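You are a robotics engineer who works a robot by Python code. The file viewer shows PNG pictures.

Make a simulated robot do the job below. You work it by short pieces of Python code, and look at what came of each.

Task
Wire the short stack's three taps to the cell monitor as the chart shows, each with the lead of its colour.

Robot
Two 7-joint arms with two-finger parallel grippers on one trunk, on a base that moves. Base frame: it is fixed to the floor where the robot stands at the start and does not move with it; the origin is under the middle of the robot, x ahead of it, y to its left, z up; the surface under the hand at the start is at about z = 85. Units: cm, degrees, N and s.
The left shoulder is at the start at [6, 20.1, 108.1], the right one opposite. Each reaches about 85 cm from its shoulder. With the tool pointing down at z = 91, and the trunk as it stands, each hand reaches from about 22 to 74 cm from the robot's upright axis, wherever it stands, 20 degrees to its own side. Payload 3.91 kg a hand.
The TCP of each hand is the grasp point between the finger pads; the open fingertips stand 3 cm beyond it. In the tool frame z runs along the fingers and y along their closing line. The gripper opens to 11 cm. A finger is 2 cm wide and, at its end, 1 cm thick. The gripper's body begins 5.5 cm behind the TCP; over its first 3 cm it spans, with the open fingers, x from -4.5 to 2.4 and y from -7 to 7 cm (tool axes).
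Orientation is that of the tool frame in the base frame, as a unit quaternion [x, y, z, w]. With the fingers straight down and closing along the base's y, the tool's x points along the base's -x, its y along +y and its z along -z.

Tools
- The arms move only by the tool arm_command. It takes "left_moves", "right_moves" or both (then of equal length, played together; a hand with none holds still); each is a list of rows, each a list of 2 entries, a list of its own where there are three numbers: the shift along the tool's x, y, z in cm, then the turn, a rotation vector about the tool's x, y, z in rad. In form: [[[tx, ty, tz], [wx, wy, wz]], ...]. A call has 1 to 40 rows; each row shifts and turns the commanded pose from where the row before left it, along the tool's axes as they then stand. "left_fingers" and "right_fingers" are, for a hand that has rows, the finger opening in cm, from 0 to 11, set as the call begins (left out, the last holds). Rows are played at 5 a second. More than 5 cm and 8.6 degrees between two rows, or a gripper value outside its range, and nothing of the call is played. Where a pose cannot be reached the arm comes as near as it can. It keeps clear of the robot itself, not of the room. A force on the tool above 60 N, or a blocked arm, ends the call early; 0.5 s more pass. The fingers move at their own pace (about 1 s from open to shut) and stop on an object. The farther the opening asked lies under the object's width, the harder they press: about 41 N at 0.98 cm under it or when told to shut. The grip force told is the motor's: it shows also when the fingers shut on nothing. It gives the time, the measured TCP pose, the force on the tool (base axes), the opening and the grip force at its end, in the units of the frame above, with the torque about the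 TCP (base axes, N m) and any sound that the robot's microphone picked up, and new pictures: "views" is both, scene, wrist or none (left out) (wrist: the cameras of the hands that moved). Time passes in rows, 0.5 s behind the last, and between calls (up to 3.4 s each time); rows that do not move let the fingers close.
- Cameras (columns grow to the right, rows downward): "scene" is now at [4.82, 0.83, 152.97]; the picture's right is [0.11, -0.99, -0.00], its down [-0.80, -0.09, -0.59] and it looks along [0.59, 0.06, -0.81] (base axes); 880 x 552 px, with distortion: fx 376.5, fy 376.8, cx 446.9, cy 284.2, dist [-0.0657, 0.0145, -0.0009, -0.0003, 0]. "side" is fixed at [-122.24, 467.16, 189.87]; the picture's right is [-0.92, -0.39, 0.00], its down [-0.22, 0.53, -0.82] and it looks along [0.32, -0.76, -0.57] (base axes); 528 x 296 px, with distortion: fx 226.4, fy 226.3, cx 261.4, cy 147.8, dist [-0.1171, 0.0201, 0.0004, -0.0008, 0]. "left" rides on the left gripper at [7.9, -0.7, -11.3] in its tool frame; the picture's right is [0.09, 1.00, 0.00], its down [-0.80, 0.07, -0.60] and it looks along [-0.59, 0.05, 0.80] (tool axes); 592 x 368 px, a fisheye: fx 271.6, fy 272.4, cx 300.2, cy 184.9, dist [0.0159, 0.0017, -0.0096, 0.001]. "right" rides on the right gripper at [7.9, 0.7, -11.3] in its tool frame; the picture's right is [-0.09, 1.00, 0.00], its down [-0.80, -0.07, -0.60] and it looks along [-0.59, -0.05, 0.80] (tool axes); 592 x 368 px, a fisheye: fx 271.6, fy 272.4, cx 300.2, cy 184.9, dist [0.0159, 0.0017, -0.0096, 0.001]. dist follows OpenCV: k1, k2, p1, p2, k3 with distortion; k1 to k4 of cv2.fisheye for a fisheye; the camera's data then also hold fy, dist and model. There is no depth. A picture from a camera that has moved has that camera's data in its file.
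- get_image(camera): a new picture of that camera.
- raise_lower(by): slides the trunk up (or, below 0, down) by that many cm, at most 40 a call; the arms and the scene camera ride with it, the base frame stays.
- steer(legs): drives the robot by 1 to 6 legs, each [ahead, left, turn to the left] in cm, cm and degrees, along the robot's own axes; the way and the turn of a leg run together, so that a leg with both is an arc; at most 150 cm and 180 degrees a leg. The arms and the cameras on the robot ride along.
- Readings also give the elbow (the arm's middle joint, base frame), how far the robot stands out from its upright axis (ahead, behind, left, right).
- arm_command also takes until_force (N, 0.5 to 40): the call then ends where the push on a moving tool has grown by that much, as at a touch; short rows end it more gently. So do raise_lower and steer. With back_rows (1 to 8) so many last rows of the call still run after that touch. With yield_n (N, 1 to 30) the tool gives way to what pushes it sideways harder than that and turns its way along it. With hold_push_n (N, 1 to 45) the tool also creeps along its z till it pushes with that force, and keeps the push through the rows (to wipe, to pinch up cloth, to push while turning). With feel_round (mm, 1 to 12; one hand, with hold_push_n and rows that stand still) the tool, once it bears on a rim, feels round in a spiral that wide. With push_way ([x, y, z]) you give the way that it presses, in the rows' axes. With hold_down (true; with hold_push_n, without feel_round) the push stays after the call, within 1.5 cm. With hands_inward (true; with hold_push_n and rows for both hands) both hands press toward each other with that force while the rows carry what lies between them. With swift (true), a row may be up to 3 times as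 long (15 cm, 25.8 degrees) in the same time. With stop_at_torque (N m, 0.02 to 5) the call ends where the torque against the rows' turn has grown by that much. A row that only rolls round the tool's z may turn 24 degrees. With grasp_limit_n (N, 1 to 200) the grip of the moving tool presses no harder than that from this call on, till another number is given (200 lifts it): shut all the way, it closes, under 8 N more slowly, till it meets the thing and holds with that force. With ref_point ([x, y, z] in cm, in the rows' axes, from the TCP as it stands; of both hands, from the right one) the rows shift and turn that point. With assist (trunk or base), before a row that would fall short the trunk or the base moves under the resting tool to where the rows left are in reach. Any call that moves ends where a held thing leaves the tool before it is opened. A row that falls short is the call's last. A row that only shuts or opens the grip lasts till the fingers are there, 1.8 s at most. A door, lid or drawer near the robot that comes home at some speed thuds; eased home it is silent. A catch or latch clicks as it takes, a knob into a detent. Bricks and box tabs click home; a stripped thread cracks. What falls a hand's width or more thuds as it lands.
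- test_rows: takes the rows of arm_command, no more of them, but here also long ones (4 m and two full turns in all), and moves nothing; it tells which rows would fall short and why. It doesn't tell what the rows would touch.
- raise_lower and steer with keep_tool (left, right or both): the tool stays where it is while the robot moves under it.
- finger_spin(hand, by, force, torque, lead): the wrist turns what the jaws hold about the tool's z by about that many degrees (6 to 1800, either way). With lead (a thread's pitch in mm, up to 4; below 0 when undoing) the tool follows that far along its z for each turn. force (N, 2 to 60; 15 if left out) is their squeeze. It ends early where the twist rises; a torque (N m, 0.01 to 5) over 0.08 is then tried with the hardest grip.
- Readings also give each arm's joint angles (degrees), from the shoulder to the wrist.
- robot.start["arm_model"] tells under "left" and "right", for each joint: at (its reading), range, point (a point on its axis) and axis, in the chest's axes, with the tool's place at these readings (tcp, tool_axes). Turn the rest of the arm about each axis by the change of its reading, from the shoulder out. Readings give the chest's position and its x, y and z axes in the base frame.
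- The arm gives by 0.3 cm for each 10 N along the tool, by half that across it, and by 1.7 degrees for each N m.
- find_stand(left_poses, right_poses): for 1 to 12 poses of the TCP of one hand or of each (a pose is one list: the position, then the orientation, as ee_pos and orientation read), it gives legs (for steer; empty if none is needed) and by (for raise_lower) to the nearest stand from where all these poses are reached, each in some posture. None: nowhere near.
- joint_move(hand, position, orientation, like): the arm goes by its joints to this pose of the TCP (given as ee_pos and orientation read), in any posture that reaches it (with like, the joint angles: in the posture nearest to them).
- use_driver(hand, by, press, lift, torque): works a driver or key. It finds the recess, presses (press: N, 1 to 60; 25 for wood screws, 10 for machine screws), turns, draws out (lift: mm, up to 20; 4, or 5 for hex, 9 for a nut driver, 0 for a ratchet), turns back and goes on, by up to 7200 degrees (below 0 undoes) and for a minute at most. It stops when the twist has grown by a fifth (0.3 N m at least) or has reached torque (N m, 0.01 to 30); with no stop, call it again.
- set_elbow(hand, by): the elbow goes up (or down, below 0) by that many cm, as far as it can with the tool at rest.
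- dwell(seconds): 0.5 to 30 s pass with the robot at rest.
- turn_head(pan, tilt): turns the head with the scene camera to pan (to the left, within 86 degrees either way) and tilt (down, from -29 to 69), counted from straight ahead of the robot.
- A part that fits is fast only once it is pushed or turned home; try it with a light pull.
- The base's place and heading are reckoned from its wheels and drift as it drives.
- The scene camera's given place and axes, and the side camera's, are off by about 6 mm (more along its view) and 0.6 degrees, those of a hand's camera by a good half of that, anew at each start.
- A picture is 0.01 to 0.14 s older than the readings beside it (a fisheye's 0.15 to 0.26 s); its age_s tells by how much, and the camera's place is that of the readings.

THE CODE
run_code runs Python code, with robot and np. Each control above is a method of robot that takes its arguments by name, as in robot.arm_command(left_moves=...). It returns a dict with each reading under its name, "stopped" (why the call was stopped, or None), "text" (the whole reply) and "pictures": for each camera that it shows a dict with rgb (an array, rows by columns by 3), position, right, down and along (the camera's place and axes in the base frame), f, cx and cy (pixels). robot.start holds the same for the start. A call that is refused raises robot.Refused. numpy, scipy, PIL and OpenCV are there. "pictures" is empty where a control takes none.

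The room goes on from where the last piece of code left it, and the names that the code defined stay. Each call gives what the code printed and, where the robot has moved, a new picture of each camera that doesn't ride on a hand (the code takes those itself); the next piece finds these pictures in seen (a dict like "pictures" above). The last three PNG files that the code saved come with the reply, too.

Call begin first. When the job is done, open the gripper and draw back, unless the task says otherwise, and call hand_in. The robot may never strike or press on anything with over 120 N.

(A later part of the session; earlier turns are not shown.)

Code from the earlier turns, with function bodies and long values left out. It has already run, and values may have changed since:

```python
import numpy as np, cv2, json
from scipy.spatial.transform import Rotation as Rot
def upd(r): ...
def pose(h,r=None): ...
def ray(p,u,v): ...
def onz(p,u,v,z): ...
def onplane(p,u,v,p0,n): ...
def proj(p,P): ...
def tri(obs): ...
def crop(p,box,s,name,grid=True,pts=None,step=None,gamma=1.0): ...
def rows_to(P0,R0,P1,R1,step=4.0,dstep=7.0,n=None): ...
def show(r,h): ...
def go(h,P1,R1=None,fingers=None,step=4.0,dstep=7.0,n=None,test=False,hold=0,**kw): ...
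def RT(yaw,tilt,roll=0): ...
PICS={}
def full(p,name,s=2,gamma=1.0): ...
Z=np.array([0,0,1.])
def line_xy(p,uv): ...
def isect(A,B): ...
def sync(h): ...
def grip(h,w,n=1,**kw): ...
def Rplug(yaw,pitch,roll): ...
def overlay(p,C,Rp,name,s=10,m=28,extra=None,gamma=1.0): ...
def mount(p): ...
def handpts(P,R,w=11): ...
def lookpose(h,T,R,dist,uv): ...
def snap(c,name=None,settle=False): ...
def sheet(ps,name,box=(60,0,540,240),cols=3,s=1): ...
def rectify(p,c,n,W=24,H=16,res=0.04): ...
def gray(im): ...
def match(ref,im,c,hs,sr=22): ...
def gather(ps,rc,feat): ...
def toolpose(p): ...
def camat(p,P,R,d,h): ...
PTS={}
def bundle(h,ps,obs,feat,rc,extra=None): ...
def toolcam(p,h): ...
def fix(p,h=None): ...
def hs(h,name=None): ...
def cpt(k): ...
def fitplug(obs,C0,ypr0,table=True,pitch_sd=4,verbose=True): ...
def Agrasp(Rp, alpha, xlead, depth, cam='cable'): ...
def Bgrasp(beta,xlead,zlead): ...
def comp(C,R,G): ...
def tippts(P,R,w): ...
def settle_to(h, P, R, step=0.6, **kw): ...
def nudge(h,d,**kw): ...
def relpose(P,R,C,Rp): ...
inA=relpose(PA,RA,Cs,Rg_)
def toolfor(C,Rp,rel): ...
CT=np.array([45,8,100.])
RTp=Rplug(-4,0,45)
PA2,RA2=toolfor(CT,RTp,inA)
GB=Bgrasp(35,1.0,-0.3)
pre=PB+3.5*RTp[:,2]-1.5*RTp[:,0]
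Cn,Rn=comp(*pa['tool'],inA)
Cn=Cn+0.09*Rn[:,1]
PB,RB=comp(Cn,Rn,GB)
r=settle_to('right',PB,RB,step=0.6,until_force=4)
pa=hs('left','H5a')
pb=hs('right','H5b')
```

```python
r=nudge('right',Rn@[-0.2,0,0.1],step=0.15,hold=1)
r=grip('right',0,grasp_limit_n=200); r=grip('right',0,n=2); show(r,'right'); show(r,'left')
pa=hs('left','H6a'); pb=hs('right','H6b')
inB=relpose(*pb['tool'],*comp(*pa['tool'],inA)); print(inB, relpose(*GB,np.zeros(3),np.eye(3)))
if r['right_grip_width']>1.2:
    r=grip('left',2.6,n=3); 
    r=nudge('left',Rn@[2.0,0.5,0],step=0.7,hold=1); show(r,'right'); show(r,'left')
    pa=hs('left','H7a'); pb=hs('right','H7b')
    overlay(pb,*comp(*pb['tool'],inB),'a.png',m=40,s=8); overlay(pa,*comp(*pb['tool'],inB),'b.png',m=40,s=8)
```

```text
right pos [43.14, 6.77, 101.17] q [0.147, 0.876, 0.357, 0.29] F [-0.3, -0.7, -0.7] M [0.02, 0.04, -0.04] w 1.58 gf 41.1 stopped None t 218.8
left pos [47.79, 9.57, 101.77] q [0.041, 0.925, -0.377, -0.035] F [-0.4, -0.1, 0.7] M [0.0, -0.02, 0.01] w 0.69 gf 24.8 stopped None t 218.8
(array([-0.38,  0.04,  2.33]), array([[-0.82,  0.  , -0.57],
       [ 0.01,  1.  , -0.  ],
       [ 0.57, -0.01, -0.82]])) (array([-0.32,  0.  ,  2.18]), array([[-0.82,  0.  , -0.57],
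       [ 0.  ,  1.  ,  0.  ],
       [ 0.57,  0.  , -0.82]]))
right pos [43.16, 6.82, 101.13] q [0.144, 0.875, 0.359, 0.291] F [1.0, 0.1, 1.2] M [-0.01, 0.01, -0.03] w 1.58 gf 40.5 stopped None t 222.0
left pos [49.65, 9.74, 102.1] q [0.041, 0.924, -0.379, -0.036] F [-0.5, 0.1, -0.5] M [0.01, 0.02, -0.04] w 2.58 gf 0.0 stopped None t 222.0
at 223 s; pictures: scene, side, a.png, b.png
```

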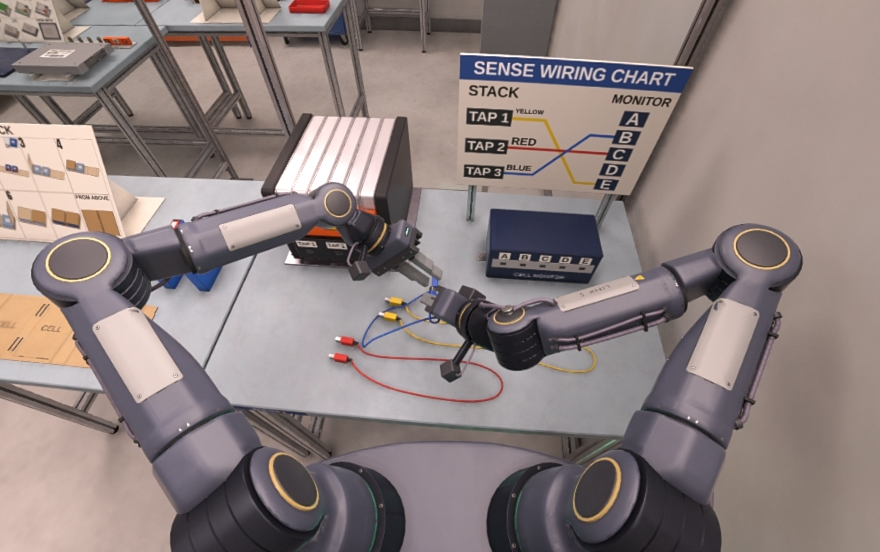

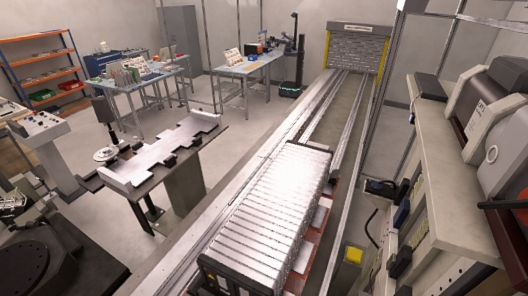

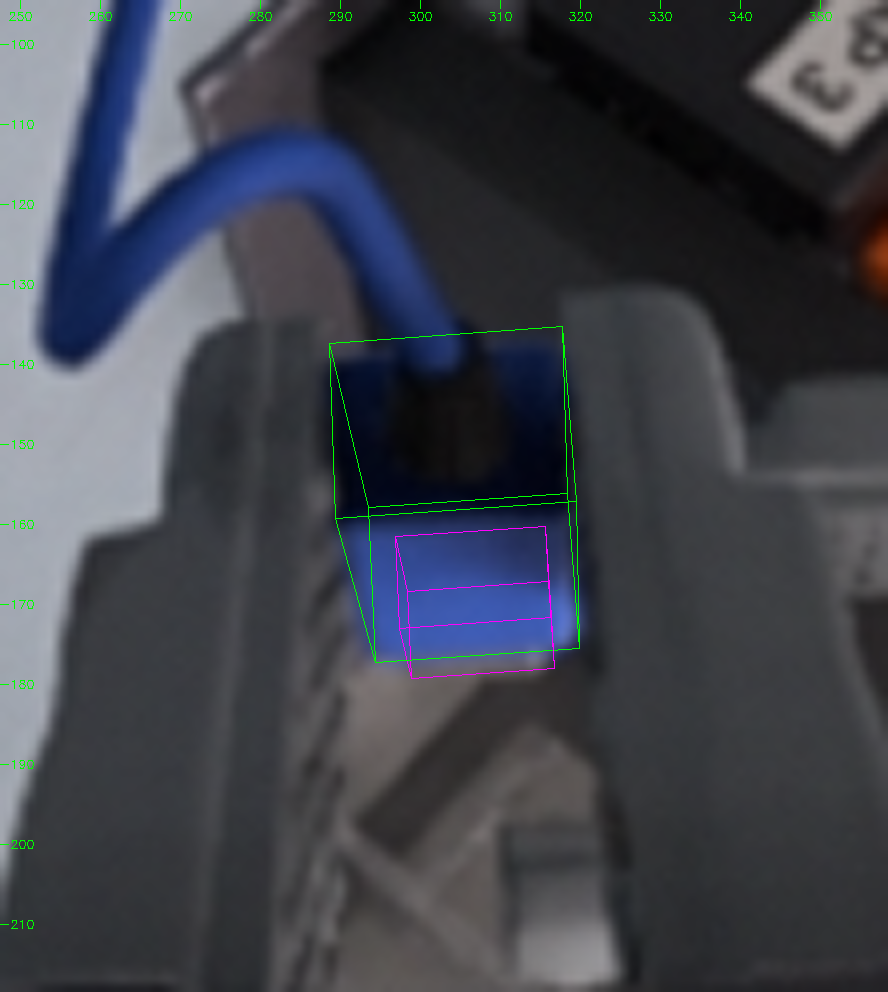

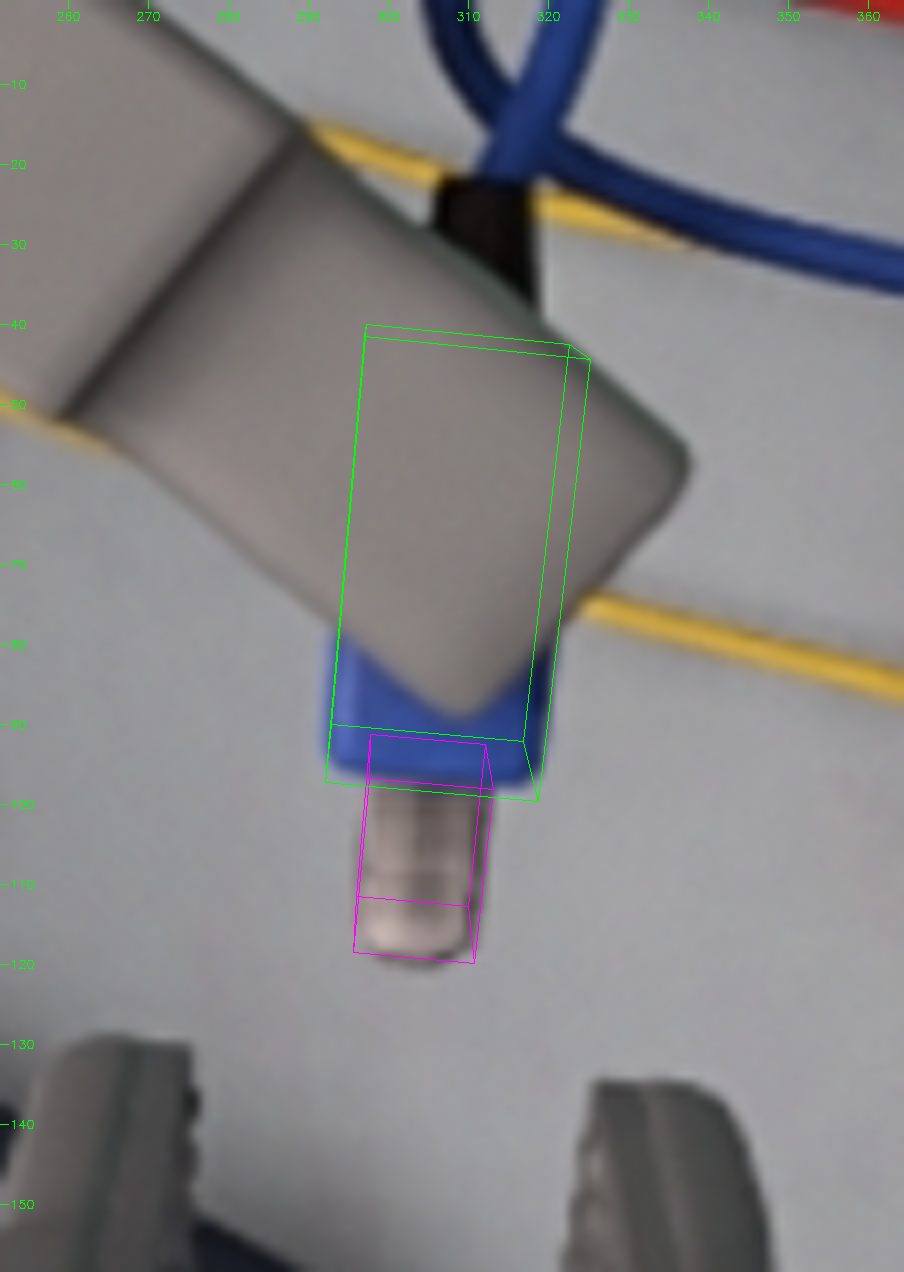

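```python
inB=(np.array([inB[0][0],0,inB[0][2]])+0.07*RT(0,35).T@Z,RT(0,35).T)
r=nudge('left',Rn@[0.5,7,0],step=2)
r=go('left',[46,30,108],RT(-4,10),fingers=3); show(r,'left')
YAW=-4.15; RS=Rplug(YAW,0,0); U=RS[:,0]; V=RS[:,1]
SOCK={k:PTS[k].copy() for k in ['T1','T2','T3','B','C','E']}
def insertpose(k,gap,rel,off=(0,0)):
    # gap: tip to panel
    return toolfor(SOCK[k]-(2.6+gap)*U+off[0]*V+off[1]*Z,RS,rel)
P,R=insertpose('B',8,inB,(0,5)); sync('right')
r=go('right',P,R,step=2); show(r,'right')
P,R=insertpose('B',3.5,inB); r=go('right',P,R,step=1.5,hold=1); 
r=settle_to('right',P,R); show(r,'right')
pb=hs('right','I1'); print(RS.T@(pb['tool'][0]-P),np.degrees(Rot.from_matrix(pb['tool'][1]@R.T).as_rotvec()))
def sockc(k): return [SOCK[k]+a*0.675*V+b*0.475*Z for a in(-1,1) for b in(-1,1)]
overlay(pb,*comp(*pb['tool'],inB),'a.png',m=45,s=8,extra=proj(pb,sockc('B')+sockc('C')),gamma=0.7); full(pb,'b.png')
```

```text
left pos [45.83, 29.95, 107.88] q [0.035, 0.995, -0.003, 0.09] F [-0.7, 0.5, -0.4] M [-0.04, 0.0, 0.02] w 2.99 gf 0.1 stopped None t 226.3
right pos [47.8, -11.04, 97.81] q [0.035, 0.953, -0.013, 0.301] F [0.0, 0.0, -0.2] M [0.02, 0.0, -0.02] w 1.58 gf 40.9 stopped None t 228.7
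right pos [52.4, -11.49, 92.71] q [0.035, 0.953, -0.007, 0.301] F [0.2, 0.3, -0.8] M [-0.01, 0.0, 0.0] w 1.58 gf 40.9 stopped None t 231.6
[-0.02  0.02 -0.07] [ 0.47 -0.03  0.03]
at 232 s; pictures: scene, side, a.png, b.png
```

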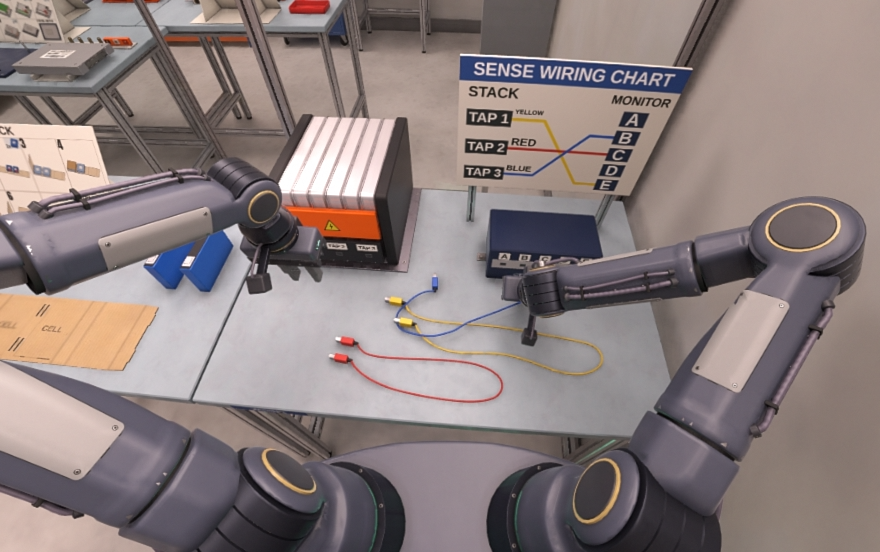

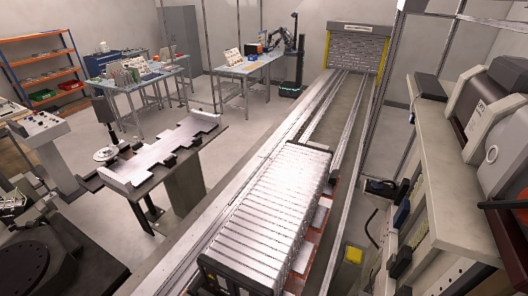

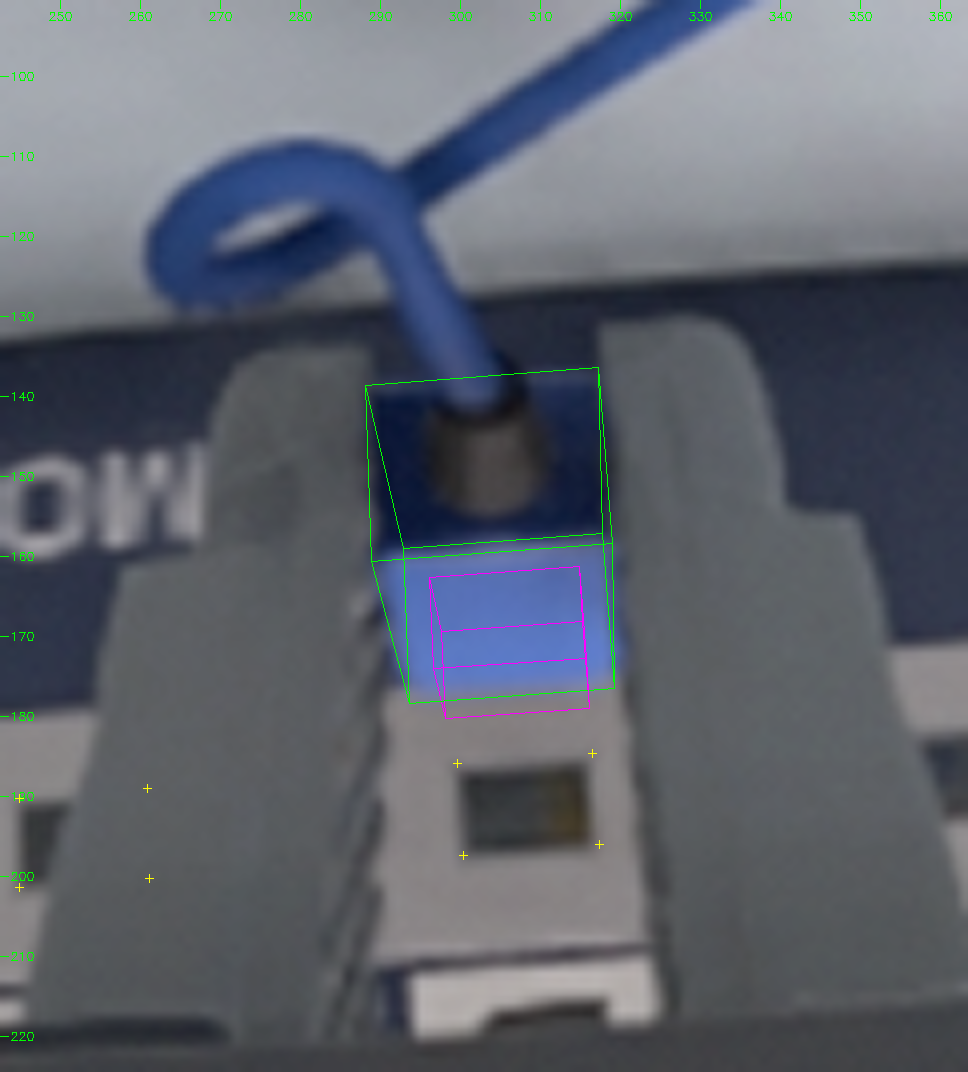

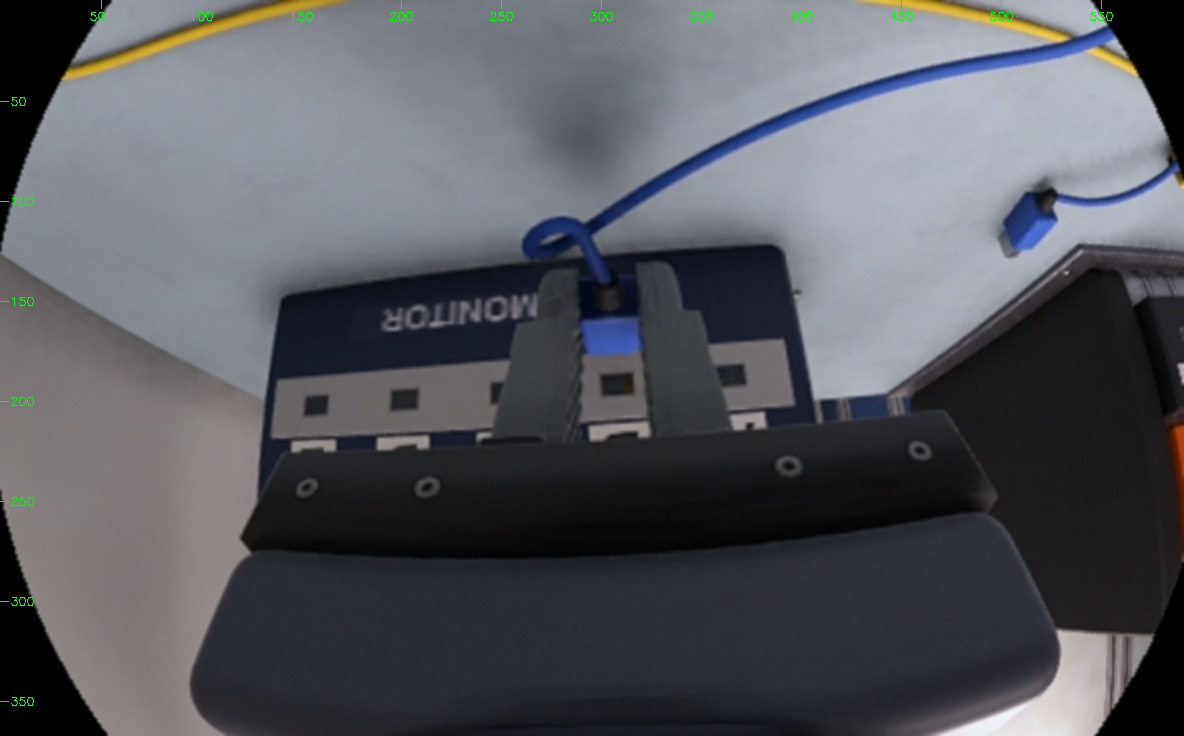

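```python
def tipstate(h,k,rel,r=None):
    P,R=pose(h,r); C,Rp=comp(P,R,rel); t=C+2.6*Rp[:,0]
    return RS.T@(t-SOCK[k])
def rep(r,h,k,rel):
    F=np.array(r.get(h+'_mean force',r[h+'_contact_force']))
    print('tip(u,v,z)',tipstate(h,k,rel,r),'F(u,v,z)',RS.T@F,'M',r[h+'_moment'],'w',r[h+'_grip_width'],'stop',r['stopped'],[l for l in r['text'].split('\n') if 'sound' in l or 'heard' in l or 'click' in l])
r=nudge('right',3.1*U+0.1*Z,step=0.6,hold=2,until_force=4); rep(r,'right','B',inB)
r=nudge('right',1.0*U,step=0.1,hold=0,until_force=5); rep(r,'right','B',inB)
r=upd(robot.dwell(seconds=0.5)); rep(r,'right','B',inB); print(r['text'])
pb=hs('right','I2'); overlay(pb,*comp(*pb['tool'],inB),'a.png',m=45,s=8,extra=proj(pb,sockc('B')+sockc('C')),gamma=0.7)
```

```text
tip(u,v,z) [-0.46  0.04 -0.04] F(u,v,z) [ 0.35  0.12 -0.17] M [0.02, -0.01, -0.01] w 1.58 stop None []
tip(u,v,z) [-0.09  0.06  0.17] F(u,v,z) [-0.44 -0.83  1.6 ] M [0.01, -0.08, -0.03] w 1.58 stop stopped in row 7 (right hand): the force on the tool changed by as much as was asked; the commanded pose now lies on the row's line, as far along as the tool got []
tip(u,v,z) [-0.1   0.07  0.17] F(u,v,z) [-0.34  0.09  2.09] M [-0.01, -0.11, -0.04] w 1.58 stop None []
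clock: 236.4
left_ee_pos: [45.85, 29.98, 107.87]
left_orientation: [0.034, 0.995, -0.003, 0.089]
left_contact_force: [-0.2, 0.8, -0.1]
left_mean force: [0.25, -0.1, 0.02]
left_moment: [-0.01, 0.0, 0.04]
left_grip_width: 2.99
left_grip_force: 0.1
left_joint angles: [50.3, 25.0, 63.1, 111.8, -51.4, 60.0, 31.5]
left_elbow: [17.62, 45.88, 139.38]
right_ee_pos: [55.82, -11.68, 92.93]
right_orientation: [0.036, 0.953, -0.007, 0.302]
right_contact_force: [1.0, -0.9, 3.5]
right_mean force: [-0.33, 0.11, 2.09]
right_moment: [-0.01, -0.11, -0.04]
right_grip_width: 1.58
right_grip_force: 40.4
right_joint angles: [26.4, 54.0, 37.8, 113.6, -121.7, 47.9, 99.7]
right_elbow: [33.27, -33.05, 128.66]
trunk travel left (down, up): [-58.8, 0.2]
robot x, y, heading: [2.8, 5.15, 0.1]
stands out: [55.7, 28.7, 49.0, 46.2]
chest position: [2.99, 4.97, 114.46]
chest axes: [[1.0, 0.0052, -0.0018], [-0.0052, 1.0, -0.0002], [0.0018, 0.0002, 1.0]]
head pan, tilt: [0.0, 55.1]
at 237 s; pictures: scene, side, a.png
```

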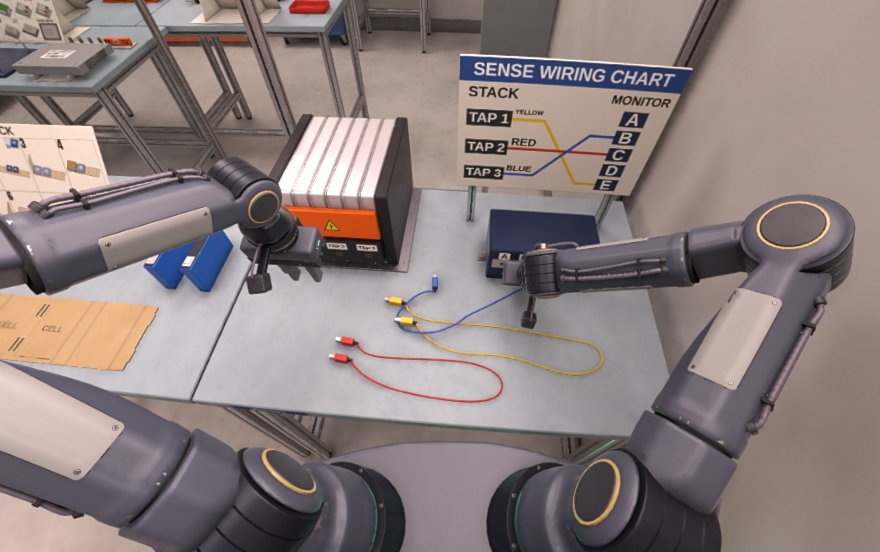

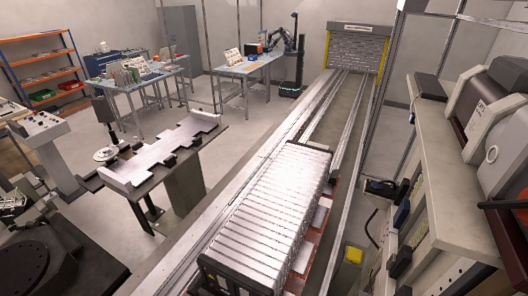

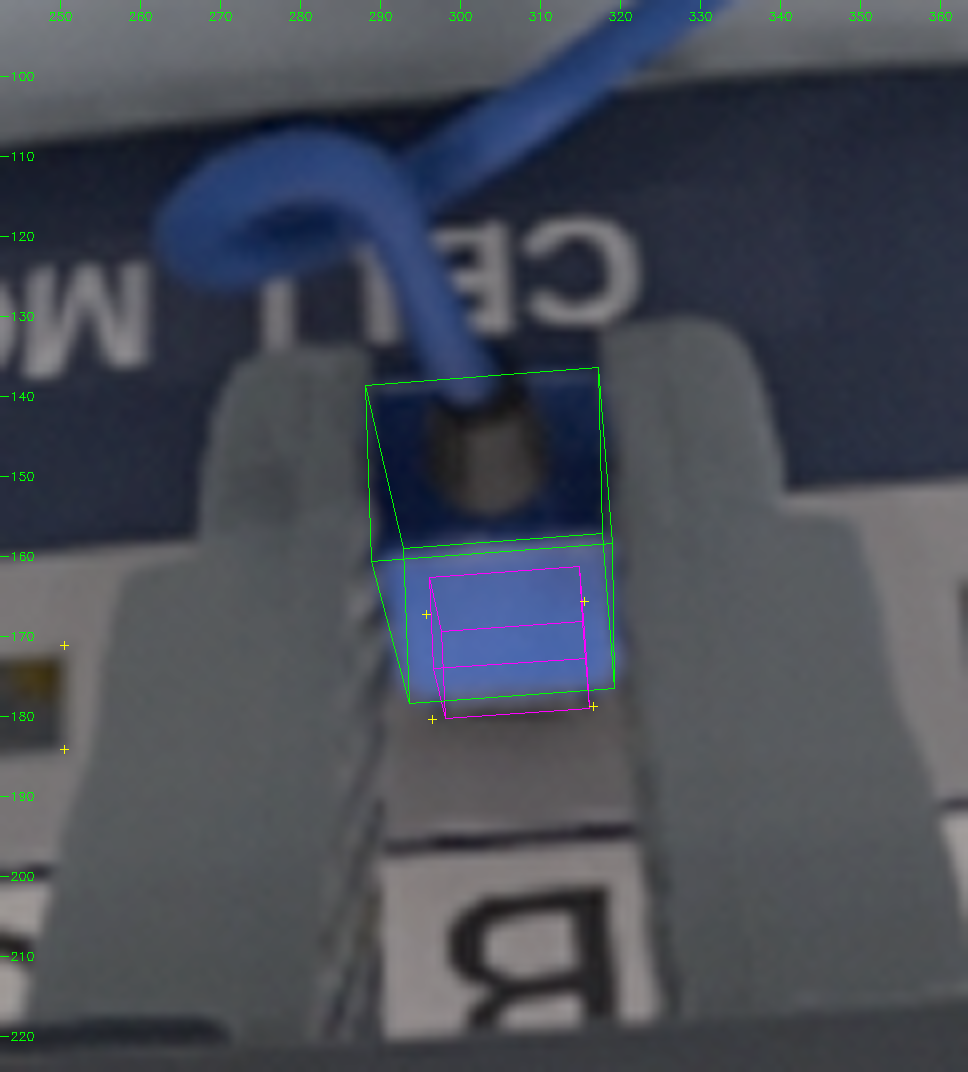

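```python
for i in range(3):
    r=nudge('right',0.15*U,step=0.08,hold=3,until_force=14); rep(r,'right','B',inB)
    if r['stopped']: break
```

```text
tip(u,v,z) [-0.06  0.1   0.18] F(u,v,z) [-1.56 -0.73  2.39] M [0.01, -0.05, -0.02] w 1.58 stop None []
tip(u,v,z) [ 0.09 -0.06  0.16] F(u,v,z) [-3.73 -0.39  2.15] M [0.0, -0.03, -0.06] w 1.58 stop None []
tip(u,v,z) [0.25 0.01 0.14] F(u,v,z) [-4.68 -0.58  1.84] M [-0.02, -0.03, -0.01] w 1.58 stop None []
at 240 s; pictures: scene, side
```

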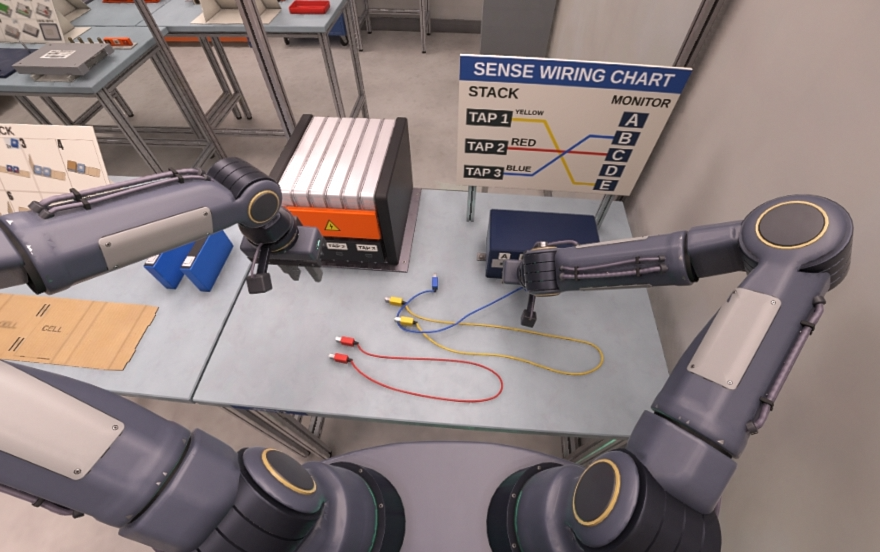

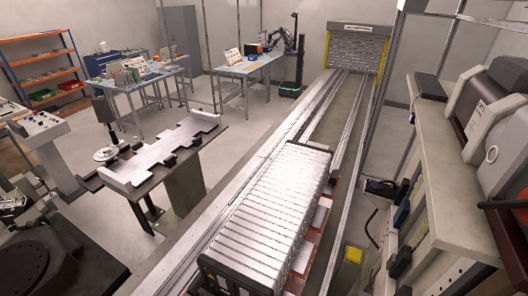

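```python
def feed(h,k,rel,n=12,stepu=0.15,fmax=18):
    for i in range(n):
        r=nudge(h,stepu*U,step=0.08,hold=3,until_force=14); rep(r,h,k,rel)
        F=RS.T@np.array(r.get(h+'_mean force',r[h+'_contact_force']))
        if r['stopped'] or F[0]<-fmax or abs(F[1])>10 or abs(F[2])>12: break
    return r
r=feed('right','B',inB); print(r['text'][-400:])
pb=hs('right','I3'); overlay(pb,*comp(*pb['tool'],inB),'a.png',m=45,s=8,extra=proj(pb,sockc('B')+sockc('C')),gamma=0.7)
```

```text
tip(u,v,z) [0.4  0.04 0.09] F(u,v,z) [-4.75  0.13  2.35] M [0.02, -0.02, 0.02] w 1.58 stop None []
tip(u,v,z) [ 0.55 -0.07  0.04] F(u,v,z) [-6.5   0.64  2.79] M [0.01, 0.02, 0.0] w 1.58 stop None []
tip(u,v,z) [ 0.58 -0.08  0.02] F(u,v,z) [-7.65  0.24  2.6 ] M [0.02, 0.01, 0.01] w 1.58 stop None []
tip(u,v,z) [0.61 0.11 0.12] F(u,v,z) [-9.99 -1.2   5.11] M [0.0, -0.05, -0.06] w 1.58 stop None []
tip(u,v,z) [0.65 0.09 0.12] F(u,v,z) [-11.34  -1.9    3.99] M [-0.03, 0.07, -0.07] w 1.58 stop None []
tip(u,v,z) [0.86 0.11 0.05] F(u,v,z) [-9.02 -0.94  2.93] M [0.03, 0.0, -0.04] w 1.58 stop None []
tip(u,v,z) [0.95 0.14 0.08] F(u,v,z) [-8.98 -0.2   3.31] M [0.01, 0.0, -0.01] w 1.58 stop None ['heard: snap']
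tip(u,v,z) [0.96 0.12 0.08] F(u,v,z) [-12.    -0.66   3.86] M [0.01, 0.08, 0.01] w 1.58 stop None []
tip(u,v,z) [0.96 0.13 0.06] F(u,v,z) [-16.5   -1.19   3.93] M [0.0, 0.16, 0.05] w 1.58 stop None []
tip(u,v,z) [0.97 0.13 0.07] F(u,v,z) [-18.56  -0.98   3.93] M [0.01, 0.15, 0.05] w 1.58 stop None []
2, 110.3, -118.2, 46.2, 95.8]
right_elbow: [33.45, -32.77, 128.89]
right joints allow a turn about the tool's z of: [130.0, -340.0]
trunk travel left (down, up): [-58.8, 0.2]
robot x, y, heading: [2.79, 5.15, 0.1]
stands out: [56.8, 28.7, 49.0, 45.8]
chest position: [2.62, 4.99, 114.34]
chest axes: [[1.0, 0.0051, 0.0001], [-0.0051, 1.0, -0.0003], [-0.0001, 0.0003, 1.0]]
head pan, tilt: [0.0, 55.1]
at 253 s; pictures: scene, side, a.png
```

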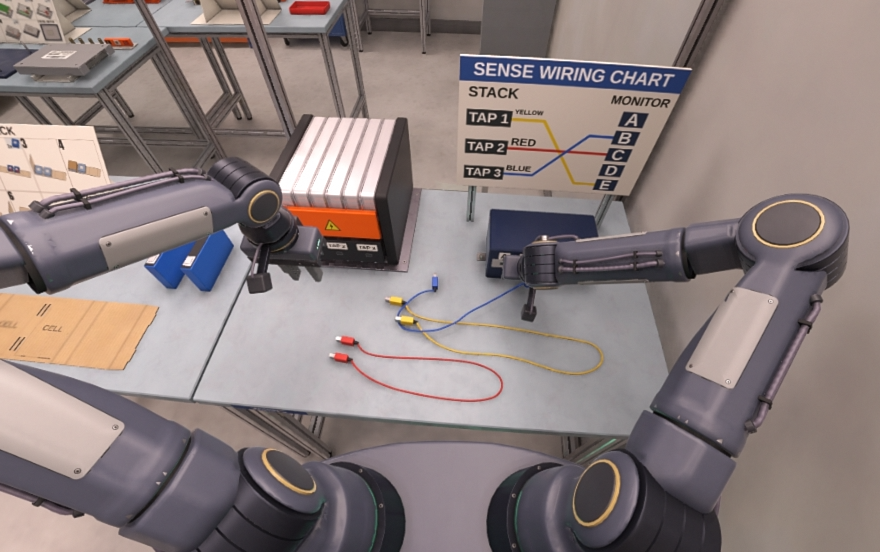

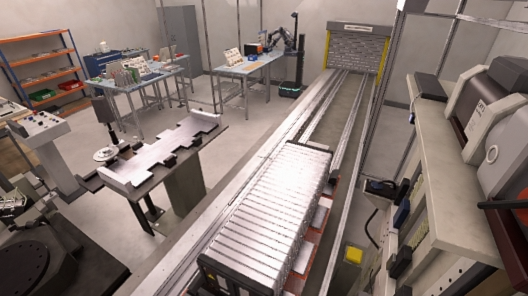

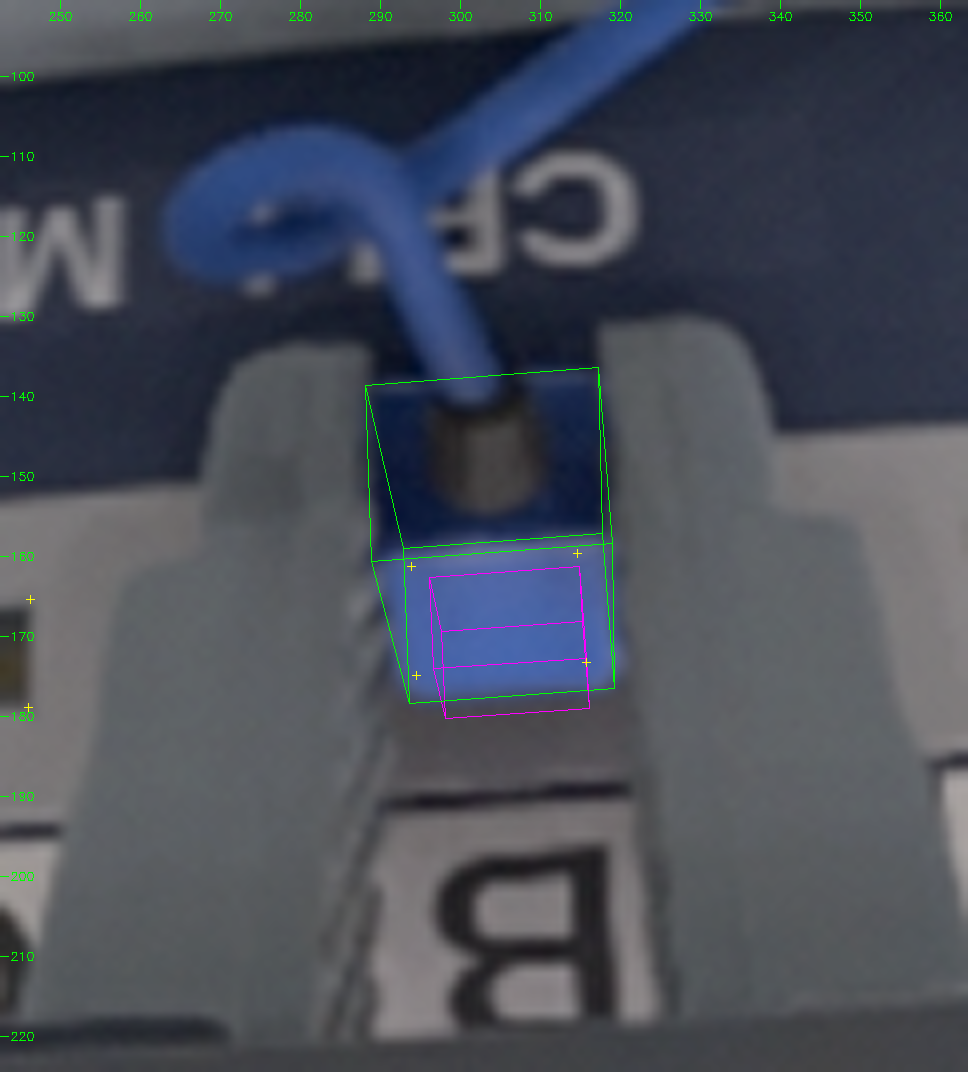

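```python
def Fu(r,h): return (RS.T@np.array(r.get(h+'_mean force',r[h+'_contact_force'])))
def relax(h,k,rel,pull=2.5):
    r=nudge(h,-0.5*U,step=0.15,hold=3); rep(r,h,k,rel)
    for i in range(8):
        if Fu(r,h)[0]>pull: break
        r=nudge(h,-0.12*U,step=0.12,hold=3); rep(r,h,k,rel)
    return r
r=relax('right','B',inB)
```

```text
tip(u,v,z) [0.96 0.1  0.07] F(u,v,z) [-7.49 -1.49  3.3 ] M [0.01, 0.09, 0.03] w 1.58 stop None []
tip(u,v,z) [0.96 0.1  0.06] F(u,v,z) [-5.   -1.25  2.6 ] M [0.02, 0.11, 0.07] w 1.58 stop None []
tip(u,v,z) [0.97 0.11 0.08] F(u,v,z) [-2.45 -0.63  2.55] M [-0.04, 0.03, 0.08] w 1.58 stop None []
tip(u,v,z) [0.96 0.14 0.08] F(u,v,z) [ 0.12 -0.4   2.11] M [-0.01, -0.04, 0.04] w 1.58 stop None []
tip(u,v,z) [0.95 0.13 0.08] F(u,v,z) [ 2.48 -0.28  2.14] M [-0.01, -0.09, -0.01] w 1.58 stop None []
tip(u,v,z) [0.95 0.12 0.08] F(u,v,z) [6.8  0.47 0.98] M [0.0, -0.15, 0.01] w 1.58 stop None []
at 259 s; pictures: scene, side
```

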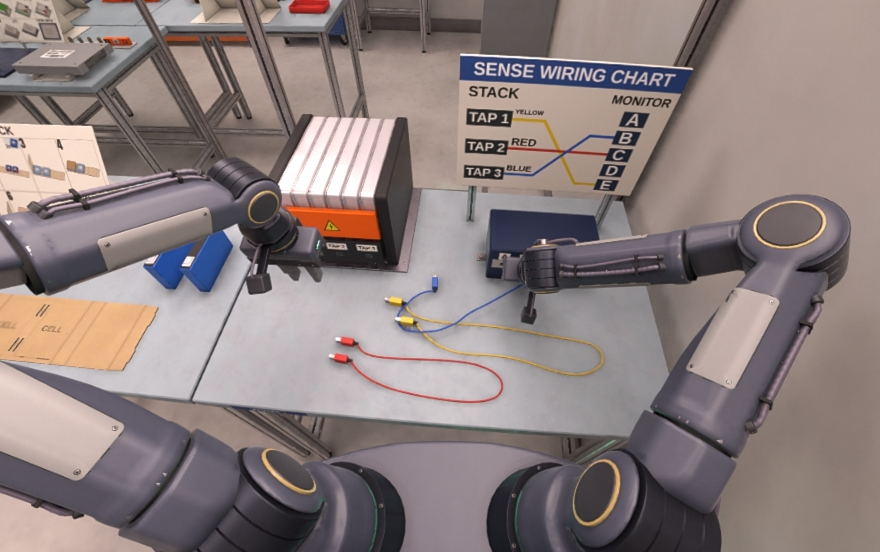

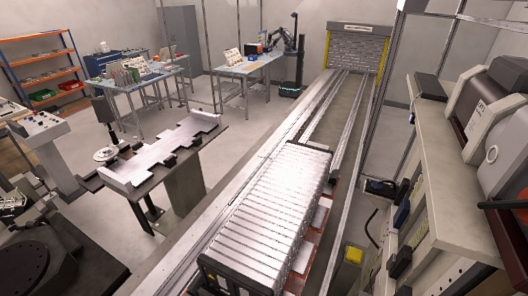

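```python
def letgo(h,k,rel,repush=0.4):
    r=nudge(h,repush*U,step=0.12,hold=3); rep(r,h,k,rel)
    r=grip(h,2.9,n=4); rep(r,h,k,rel)
    r=nudge(h,-1.5*U+3.5*Z,step=0.7,hold=1,until_force=5); show(r,h)
    return r
r=letgo('right','B',inB)
r=nudge('right',-4*U+3*Z,step=1.5,hold=1)
pb=hs('right','I4'); full(pb,'a.png')
r=go('right',[42,-18,108],RT(-4,15))
p=snap('scene'); crop(p,(350,220,630,400),5,'c.png')
```

```text
tip(u,v,z) [0.95 0.11 0.09] F(u,v,z) [-1.7   0.78  2.83] M [-0.02, -0.08, 0.01] w 1.58 stop None []
tip(u,v,z) [ 1.16 -0.04  0.04] F(u,v,z) [-0.2  -0.11  0.61] M [0.01, -0.01, 0.0] w 2.95 stop None []
right pos [55.56, -11.64, 96.22] q [0.035, 0.953, -0.006, 0.3] F [0.1, 0.0, -0.1] M [-0.01, -0.02, -0.03] w 2.95 gf 0.1 stopped None t 263.5
at 266 s; pictures: scene, side, a.png, c.png
```

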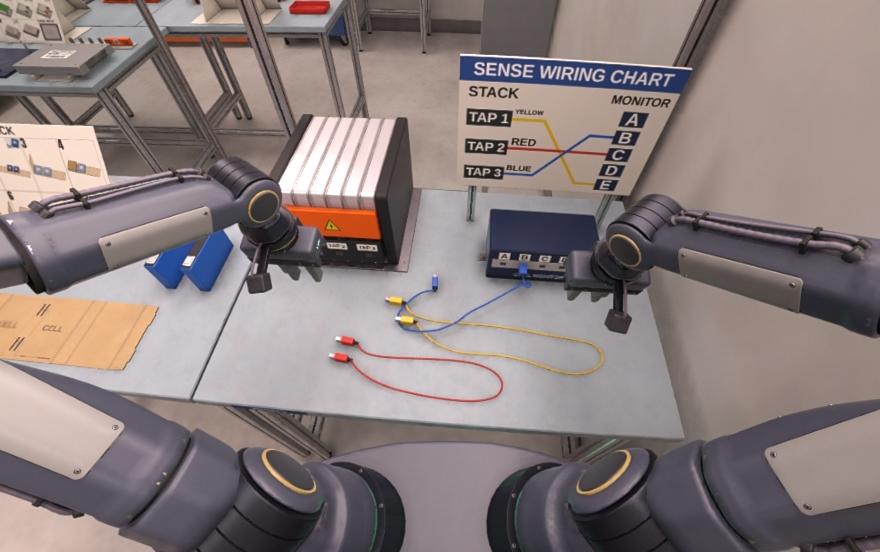

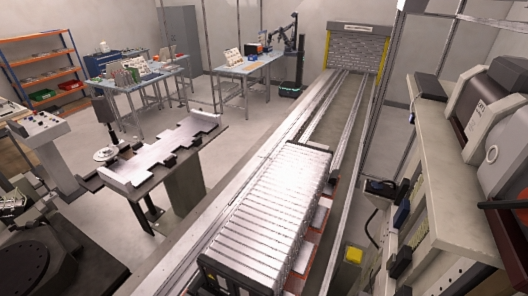

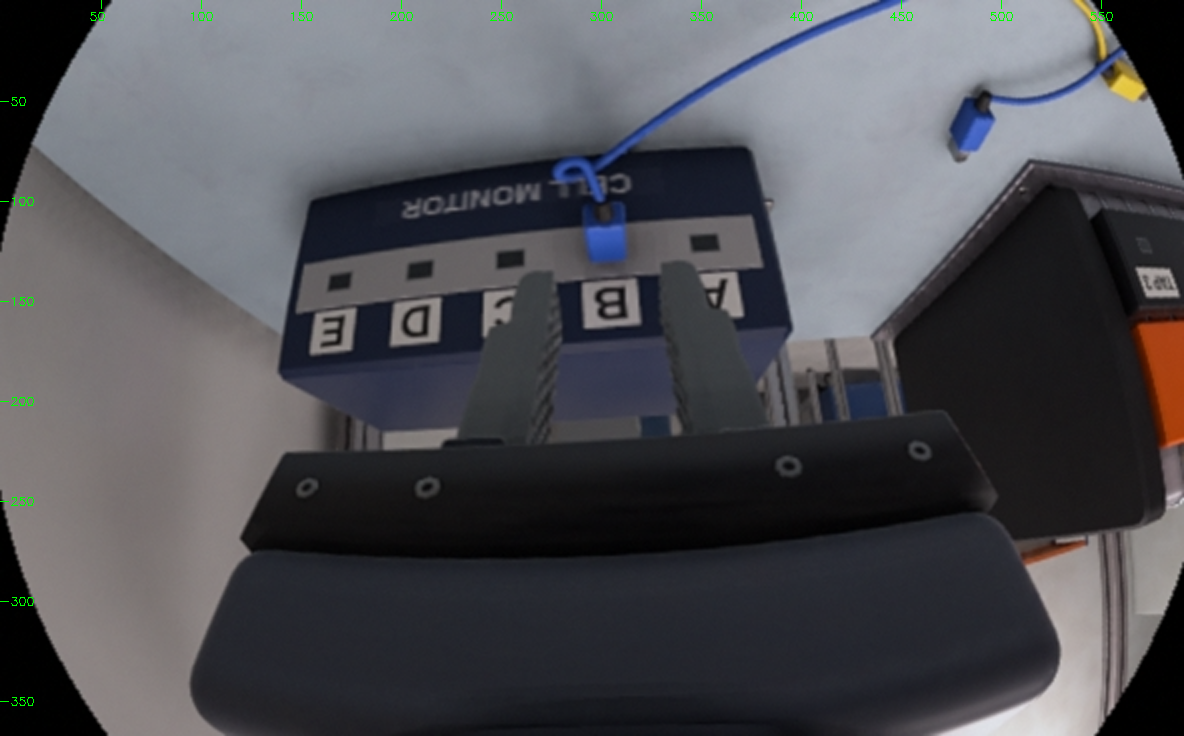

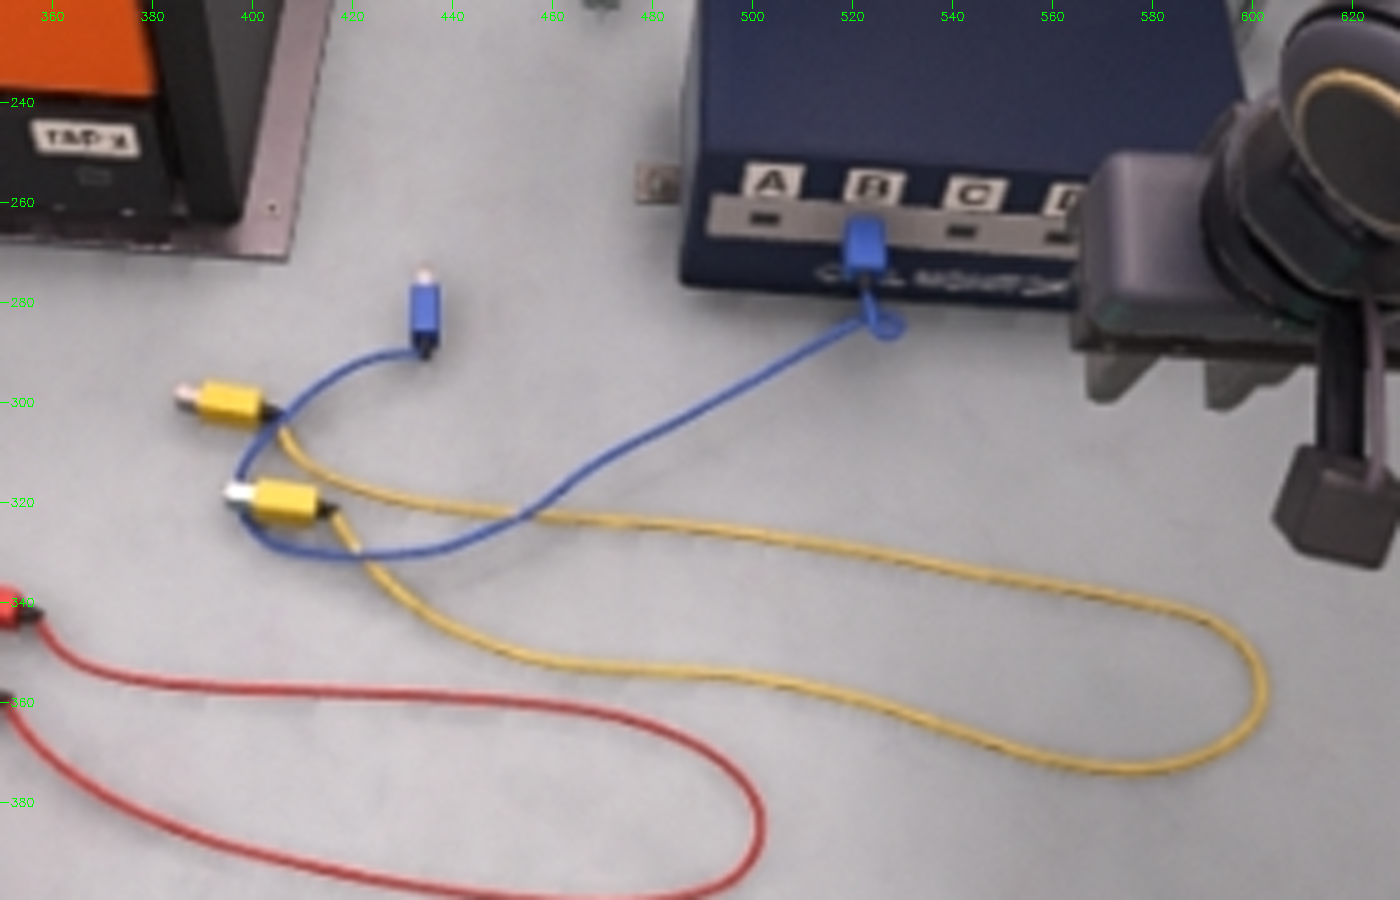

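```python
sync('right'); sync('left')
go('right',[36,-24,112],RT(-4,0))
go('left',[48,18,112],RT(-60,0),fingers=3.4)
go('left',[50,10,110],RT(-120,0))
print(go('left',[57,8,104],RT(-180,0),test=True)['text'])
r=go('left',[52,8,106],RT(-180,0)); print(r['left_joint angles'],r['left_elbow'])
r=go('left',[57,8,93],RT(-180,0),step=2,hold=1,until_force=6); show(r,'left'); print(r['left_joint angles'],r['left_elbow'])
p=hs('left','F1'); full(p,'a.png')
```

```text
every row is in reach
[12.8, 66.4, 71.8, 84.7, -72.3, 93.6, -115.0] [38.42, 36.51, 124.64]
left pos [56.99, 7.95, 93.34] q [1.0, 0.0, -0.001, 0.002] F [1.1, -1.2, 0.6] M [0.02, -0.01, 0.04] w 3.41 gf 0.0 stopped None t 280.3
[13.7, 79.6, 62.9, 76.3, -83.1, 83.7, -121.1] [40.73, 34.75, 117.29]
at 281 s; pictures: scene, side, a.png
```

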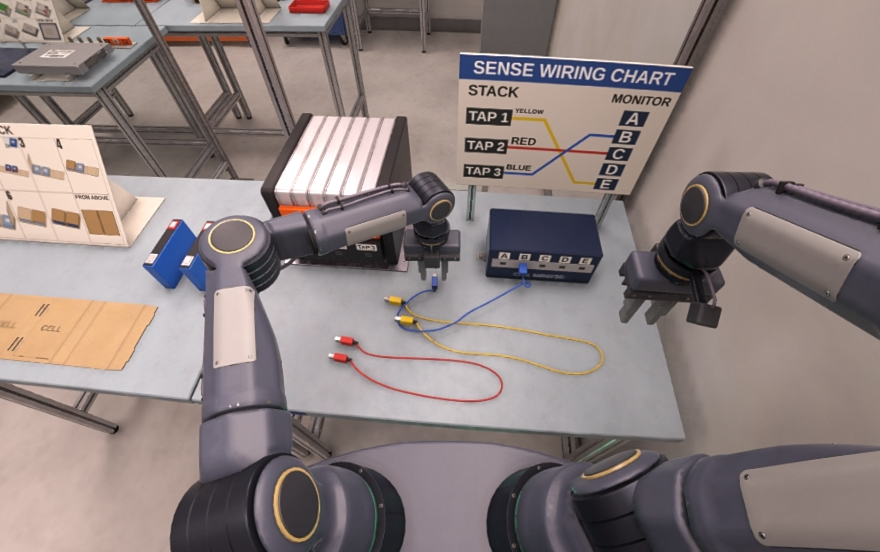

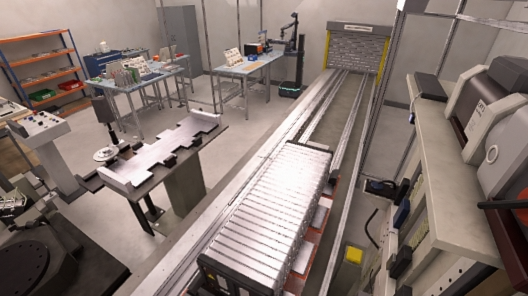

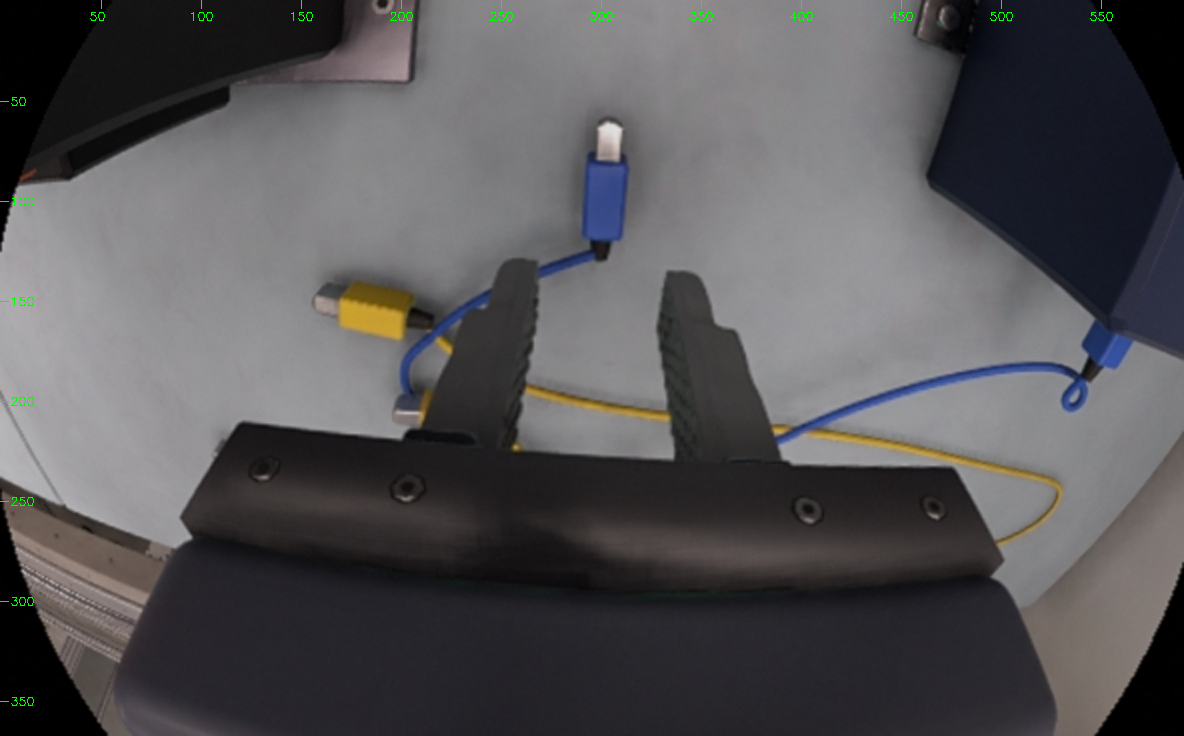

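```python
p=PICS['F1']
a=onz(p,303.2,80.5,86.6); b=onz(p,300.5,119.5,86.6); print(a,b); c=(a+b)/2; yw=np.degrees(np.arctan2(*(a-b)[[1,0]])); print(yw)
r=upd(robot.set_elbow(hand='left',by=12)); print(r['left_elbow'],r['left_joint angles'],r['stopped']); sync('left')
Rg=RT(yw-180,0)
r=go('left',[c[0]+0.2,c[1],91],Rg,step=1,fingers=3.2,hold=1)
r=settle_to('left',[c[0]+0.2,c[1],88.4],Rg,until_force=4); show(r,'left'); print(r['left_elbow'])
p=hs('left'); crop(p,(220,60,380,220),5,'a.png')
r=grip('left',0,grasp_limit_n=25); r=grip('left',0,n=2); show(r,'left')
r=nudge('left',[0,0,2],step=1,until_force=5)
r=go('left',[54,12,96],step=1.5,hold=1,until_force=5); show(r,'left')
p=hs('left'); full(p,'b.png')
```

```text
[59.83  7.98 86.6 ] [57.08  7.91 86.6 ]
1.4411310390339915
[38.83, 28.67, 129.06] [-3.6, 63.6, 25.3, 76.3, -49.3, 60.7, -131.6] None
left pos [58.49, 7.99, 88.39] q [1.0, 0.012, 0.001, 0.001] F [-0.4, -0.7, 0.3] M [-0.01, 0.02, 0.0] w 3.22 gf 0.1 stopped None t 285.7
[40.24, 27.57, 125.65]
left pos [58.58, 7.92, 88.53] q [1.0, 0.014, -0.001, -0.002] F [0.6, -1.2, 2.5] M [-0.03, 0.0, -0.01] w 1.3 gf 23.4 stopped None t 288.6
left pos [54.01, 11.99, 96.07] q [1.0, 0.015, -0.001, -0.003] F [1.2, 0.5, 0.2] M [-0.03, -0.02, -0.03] w 1.3 gf 23.7 stopped None t 293.5
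at 294 s; pictures: scene, side, a.png, b.png
```

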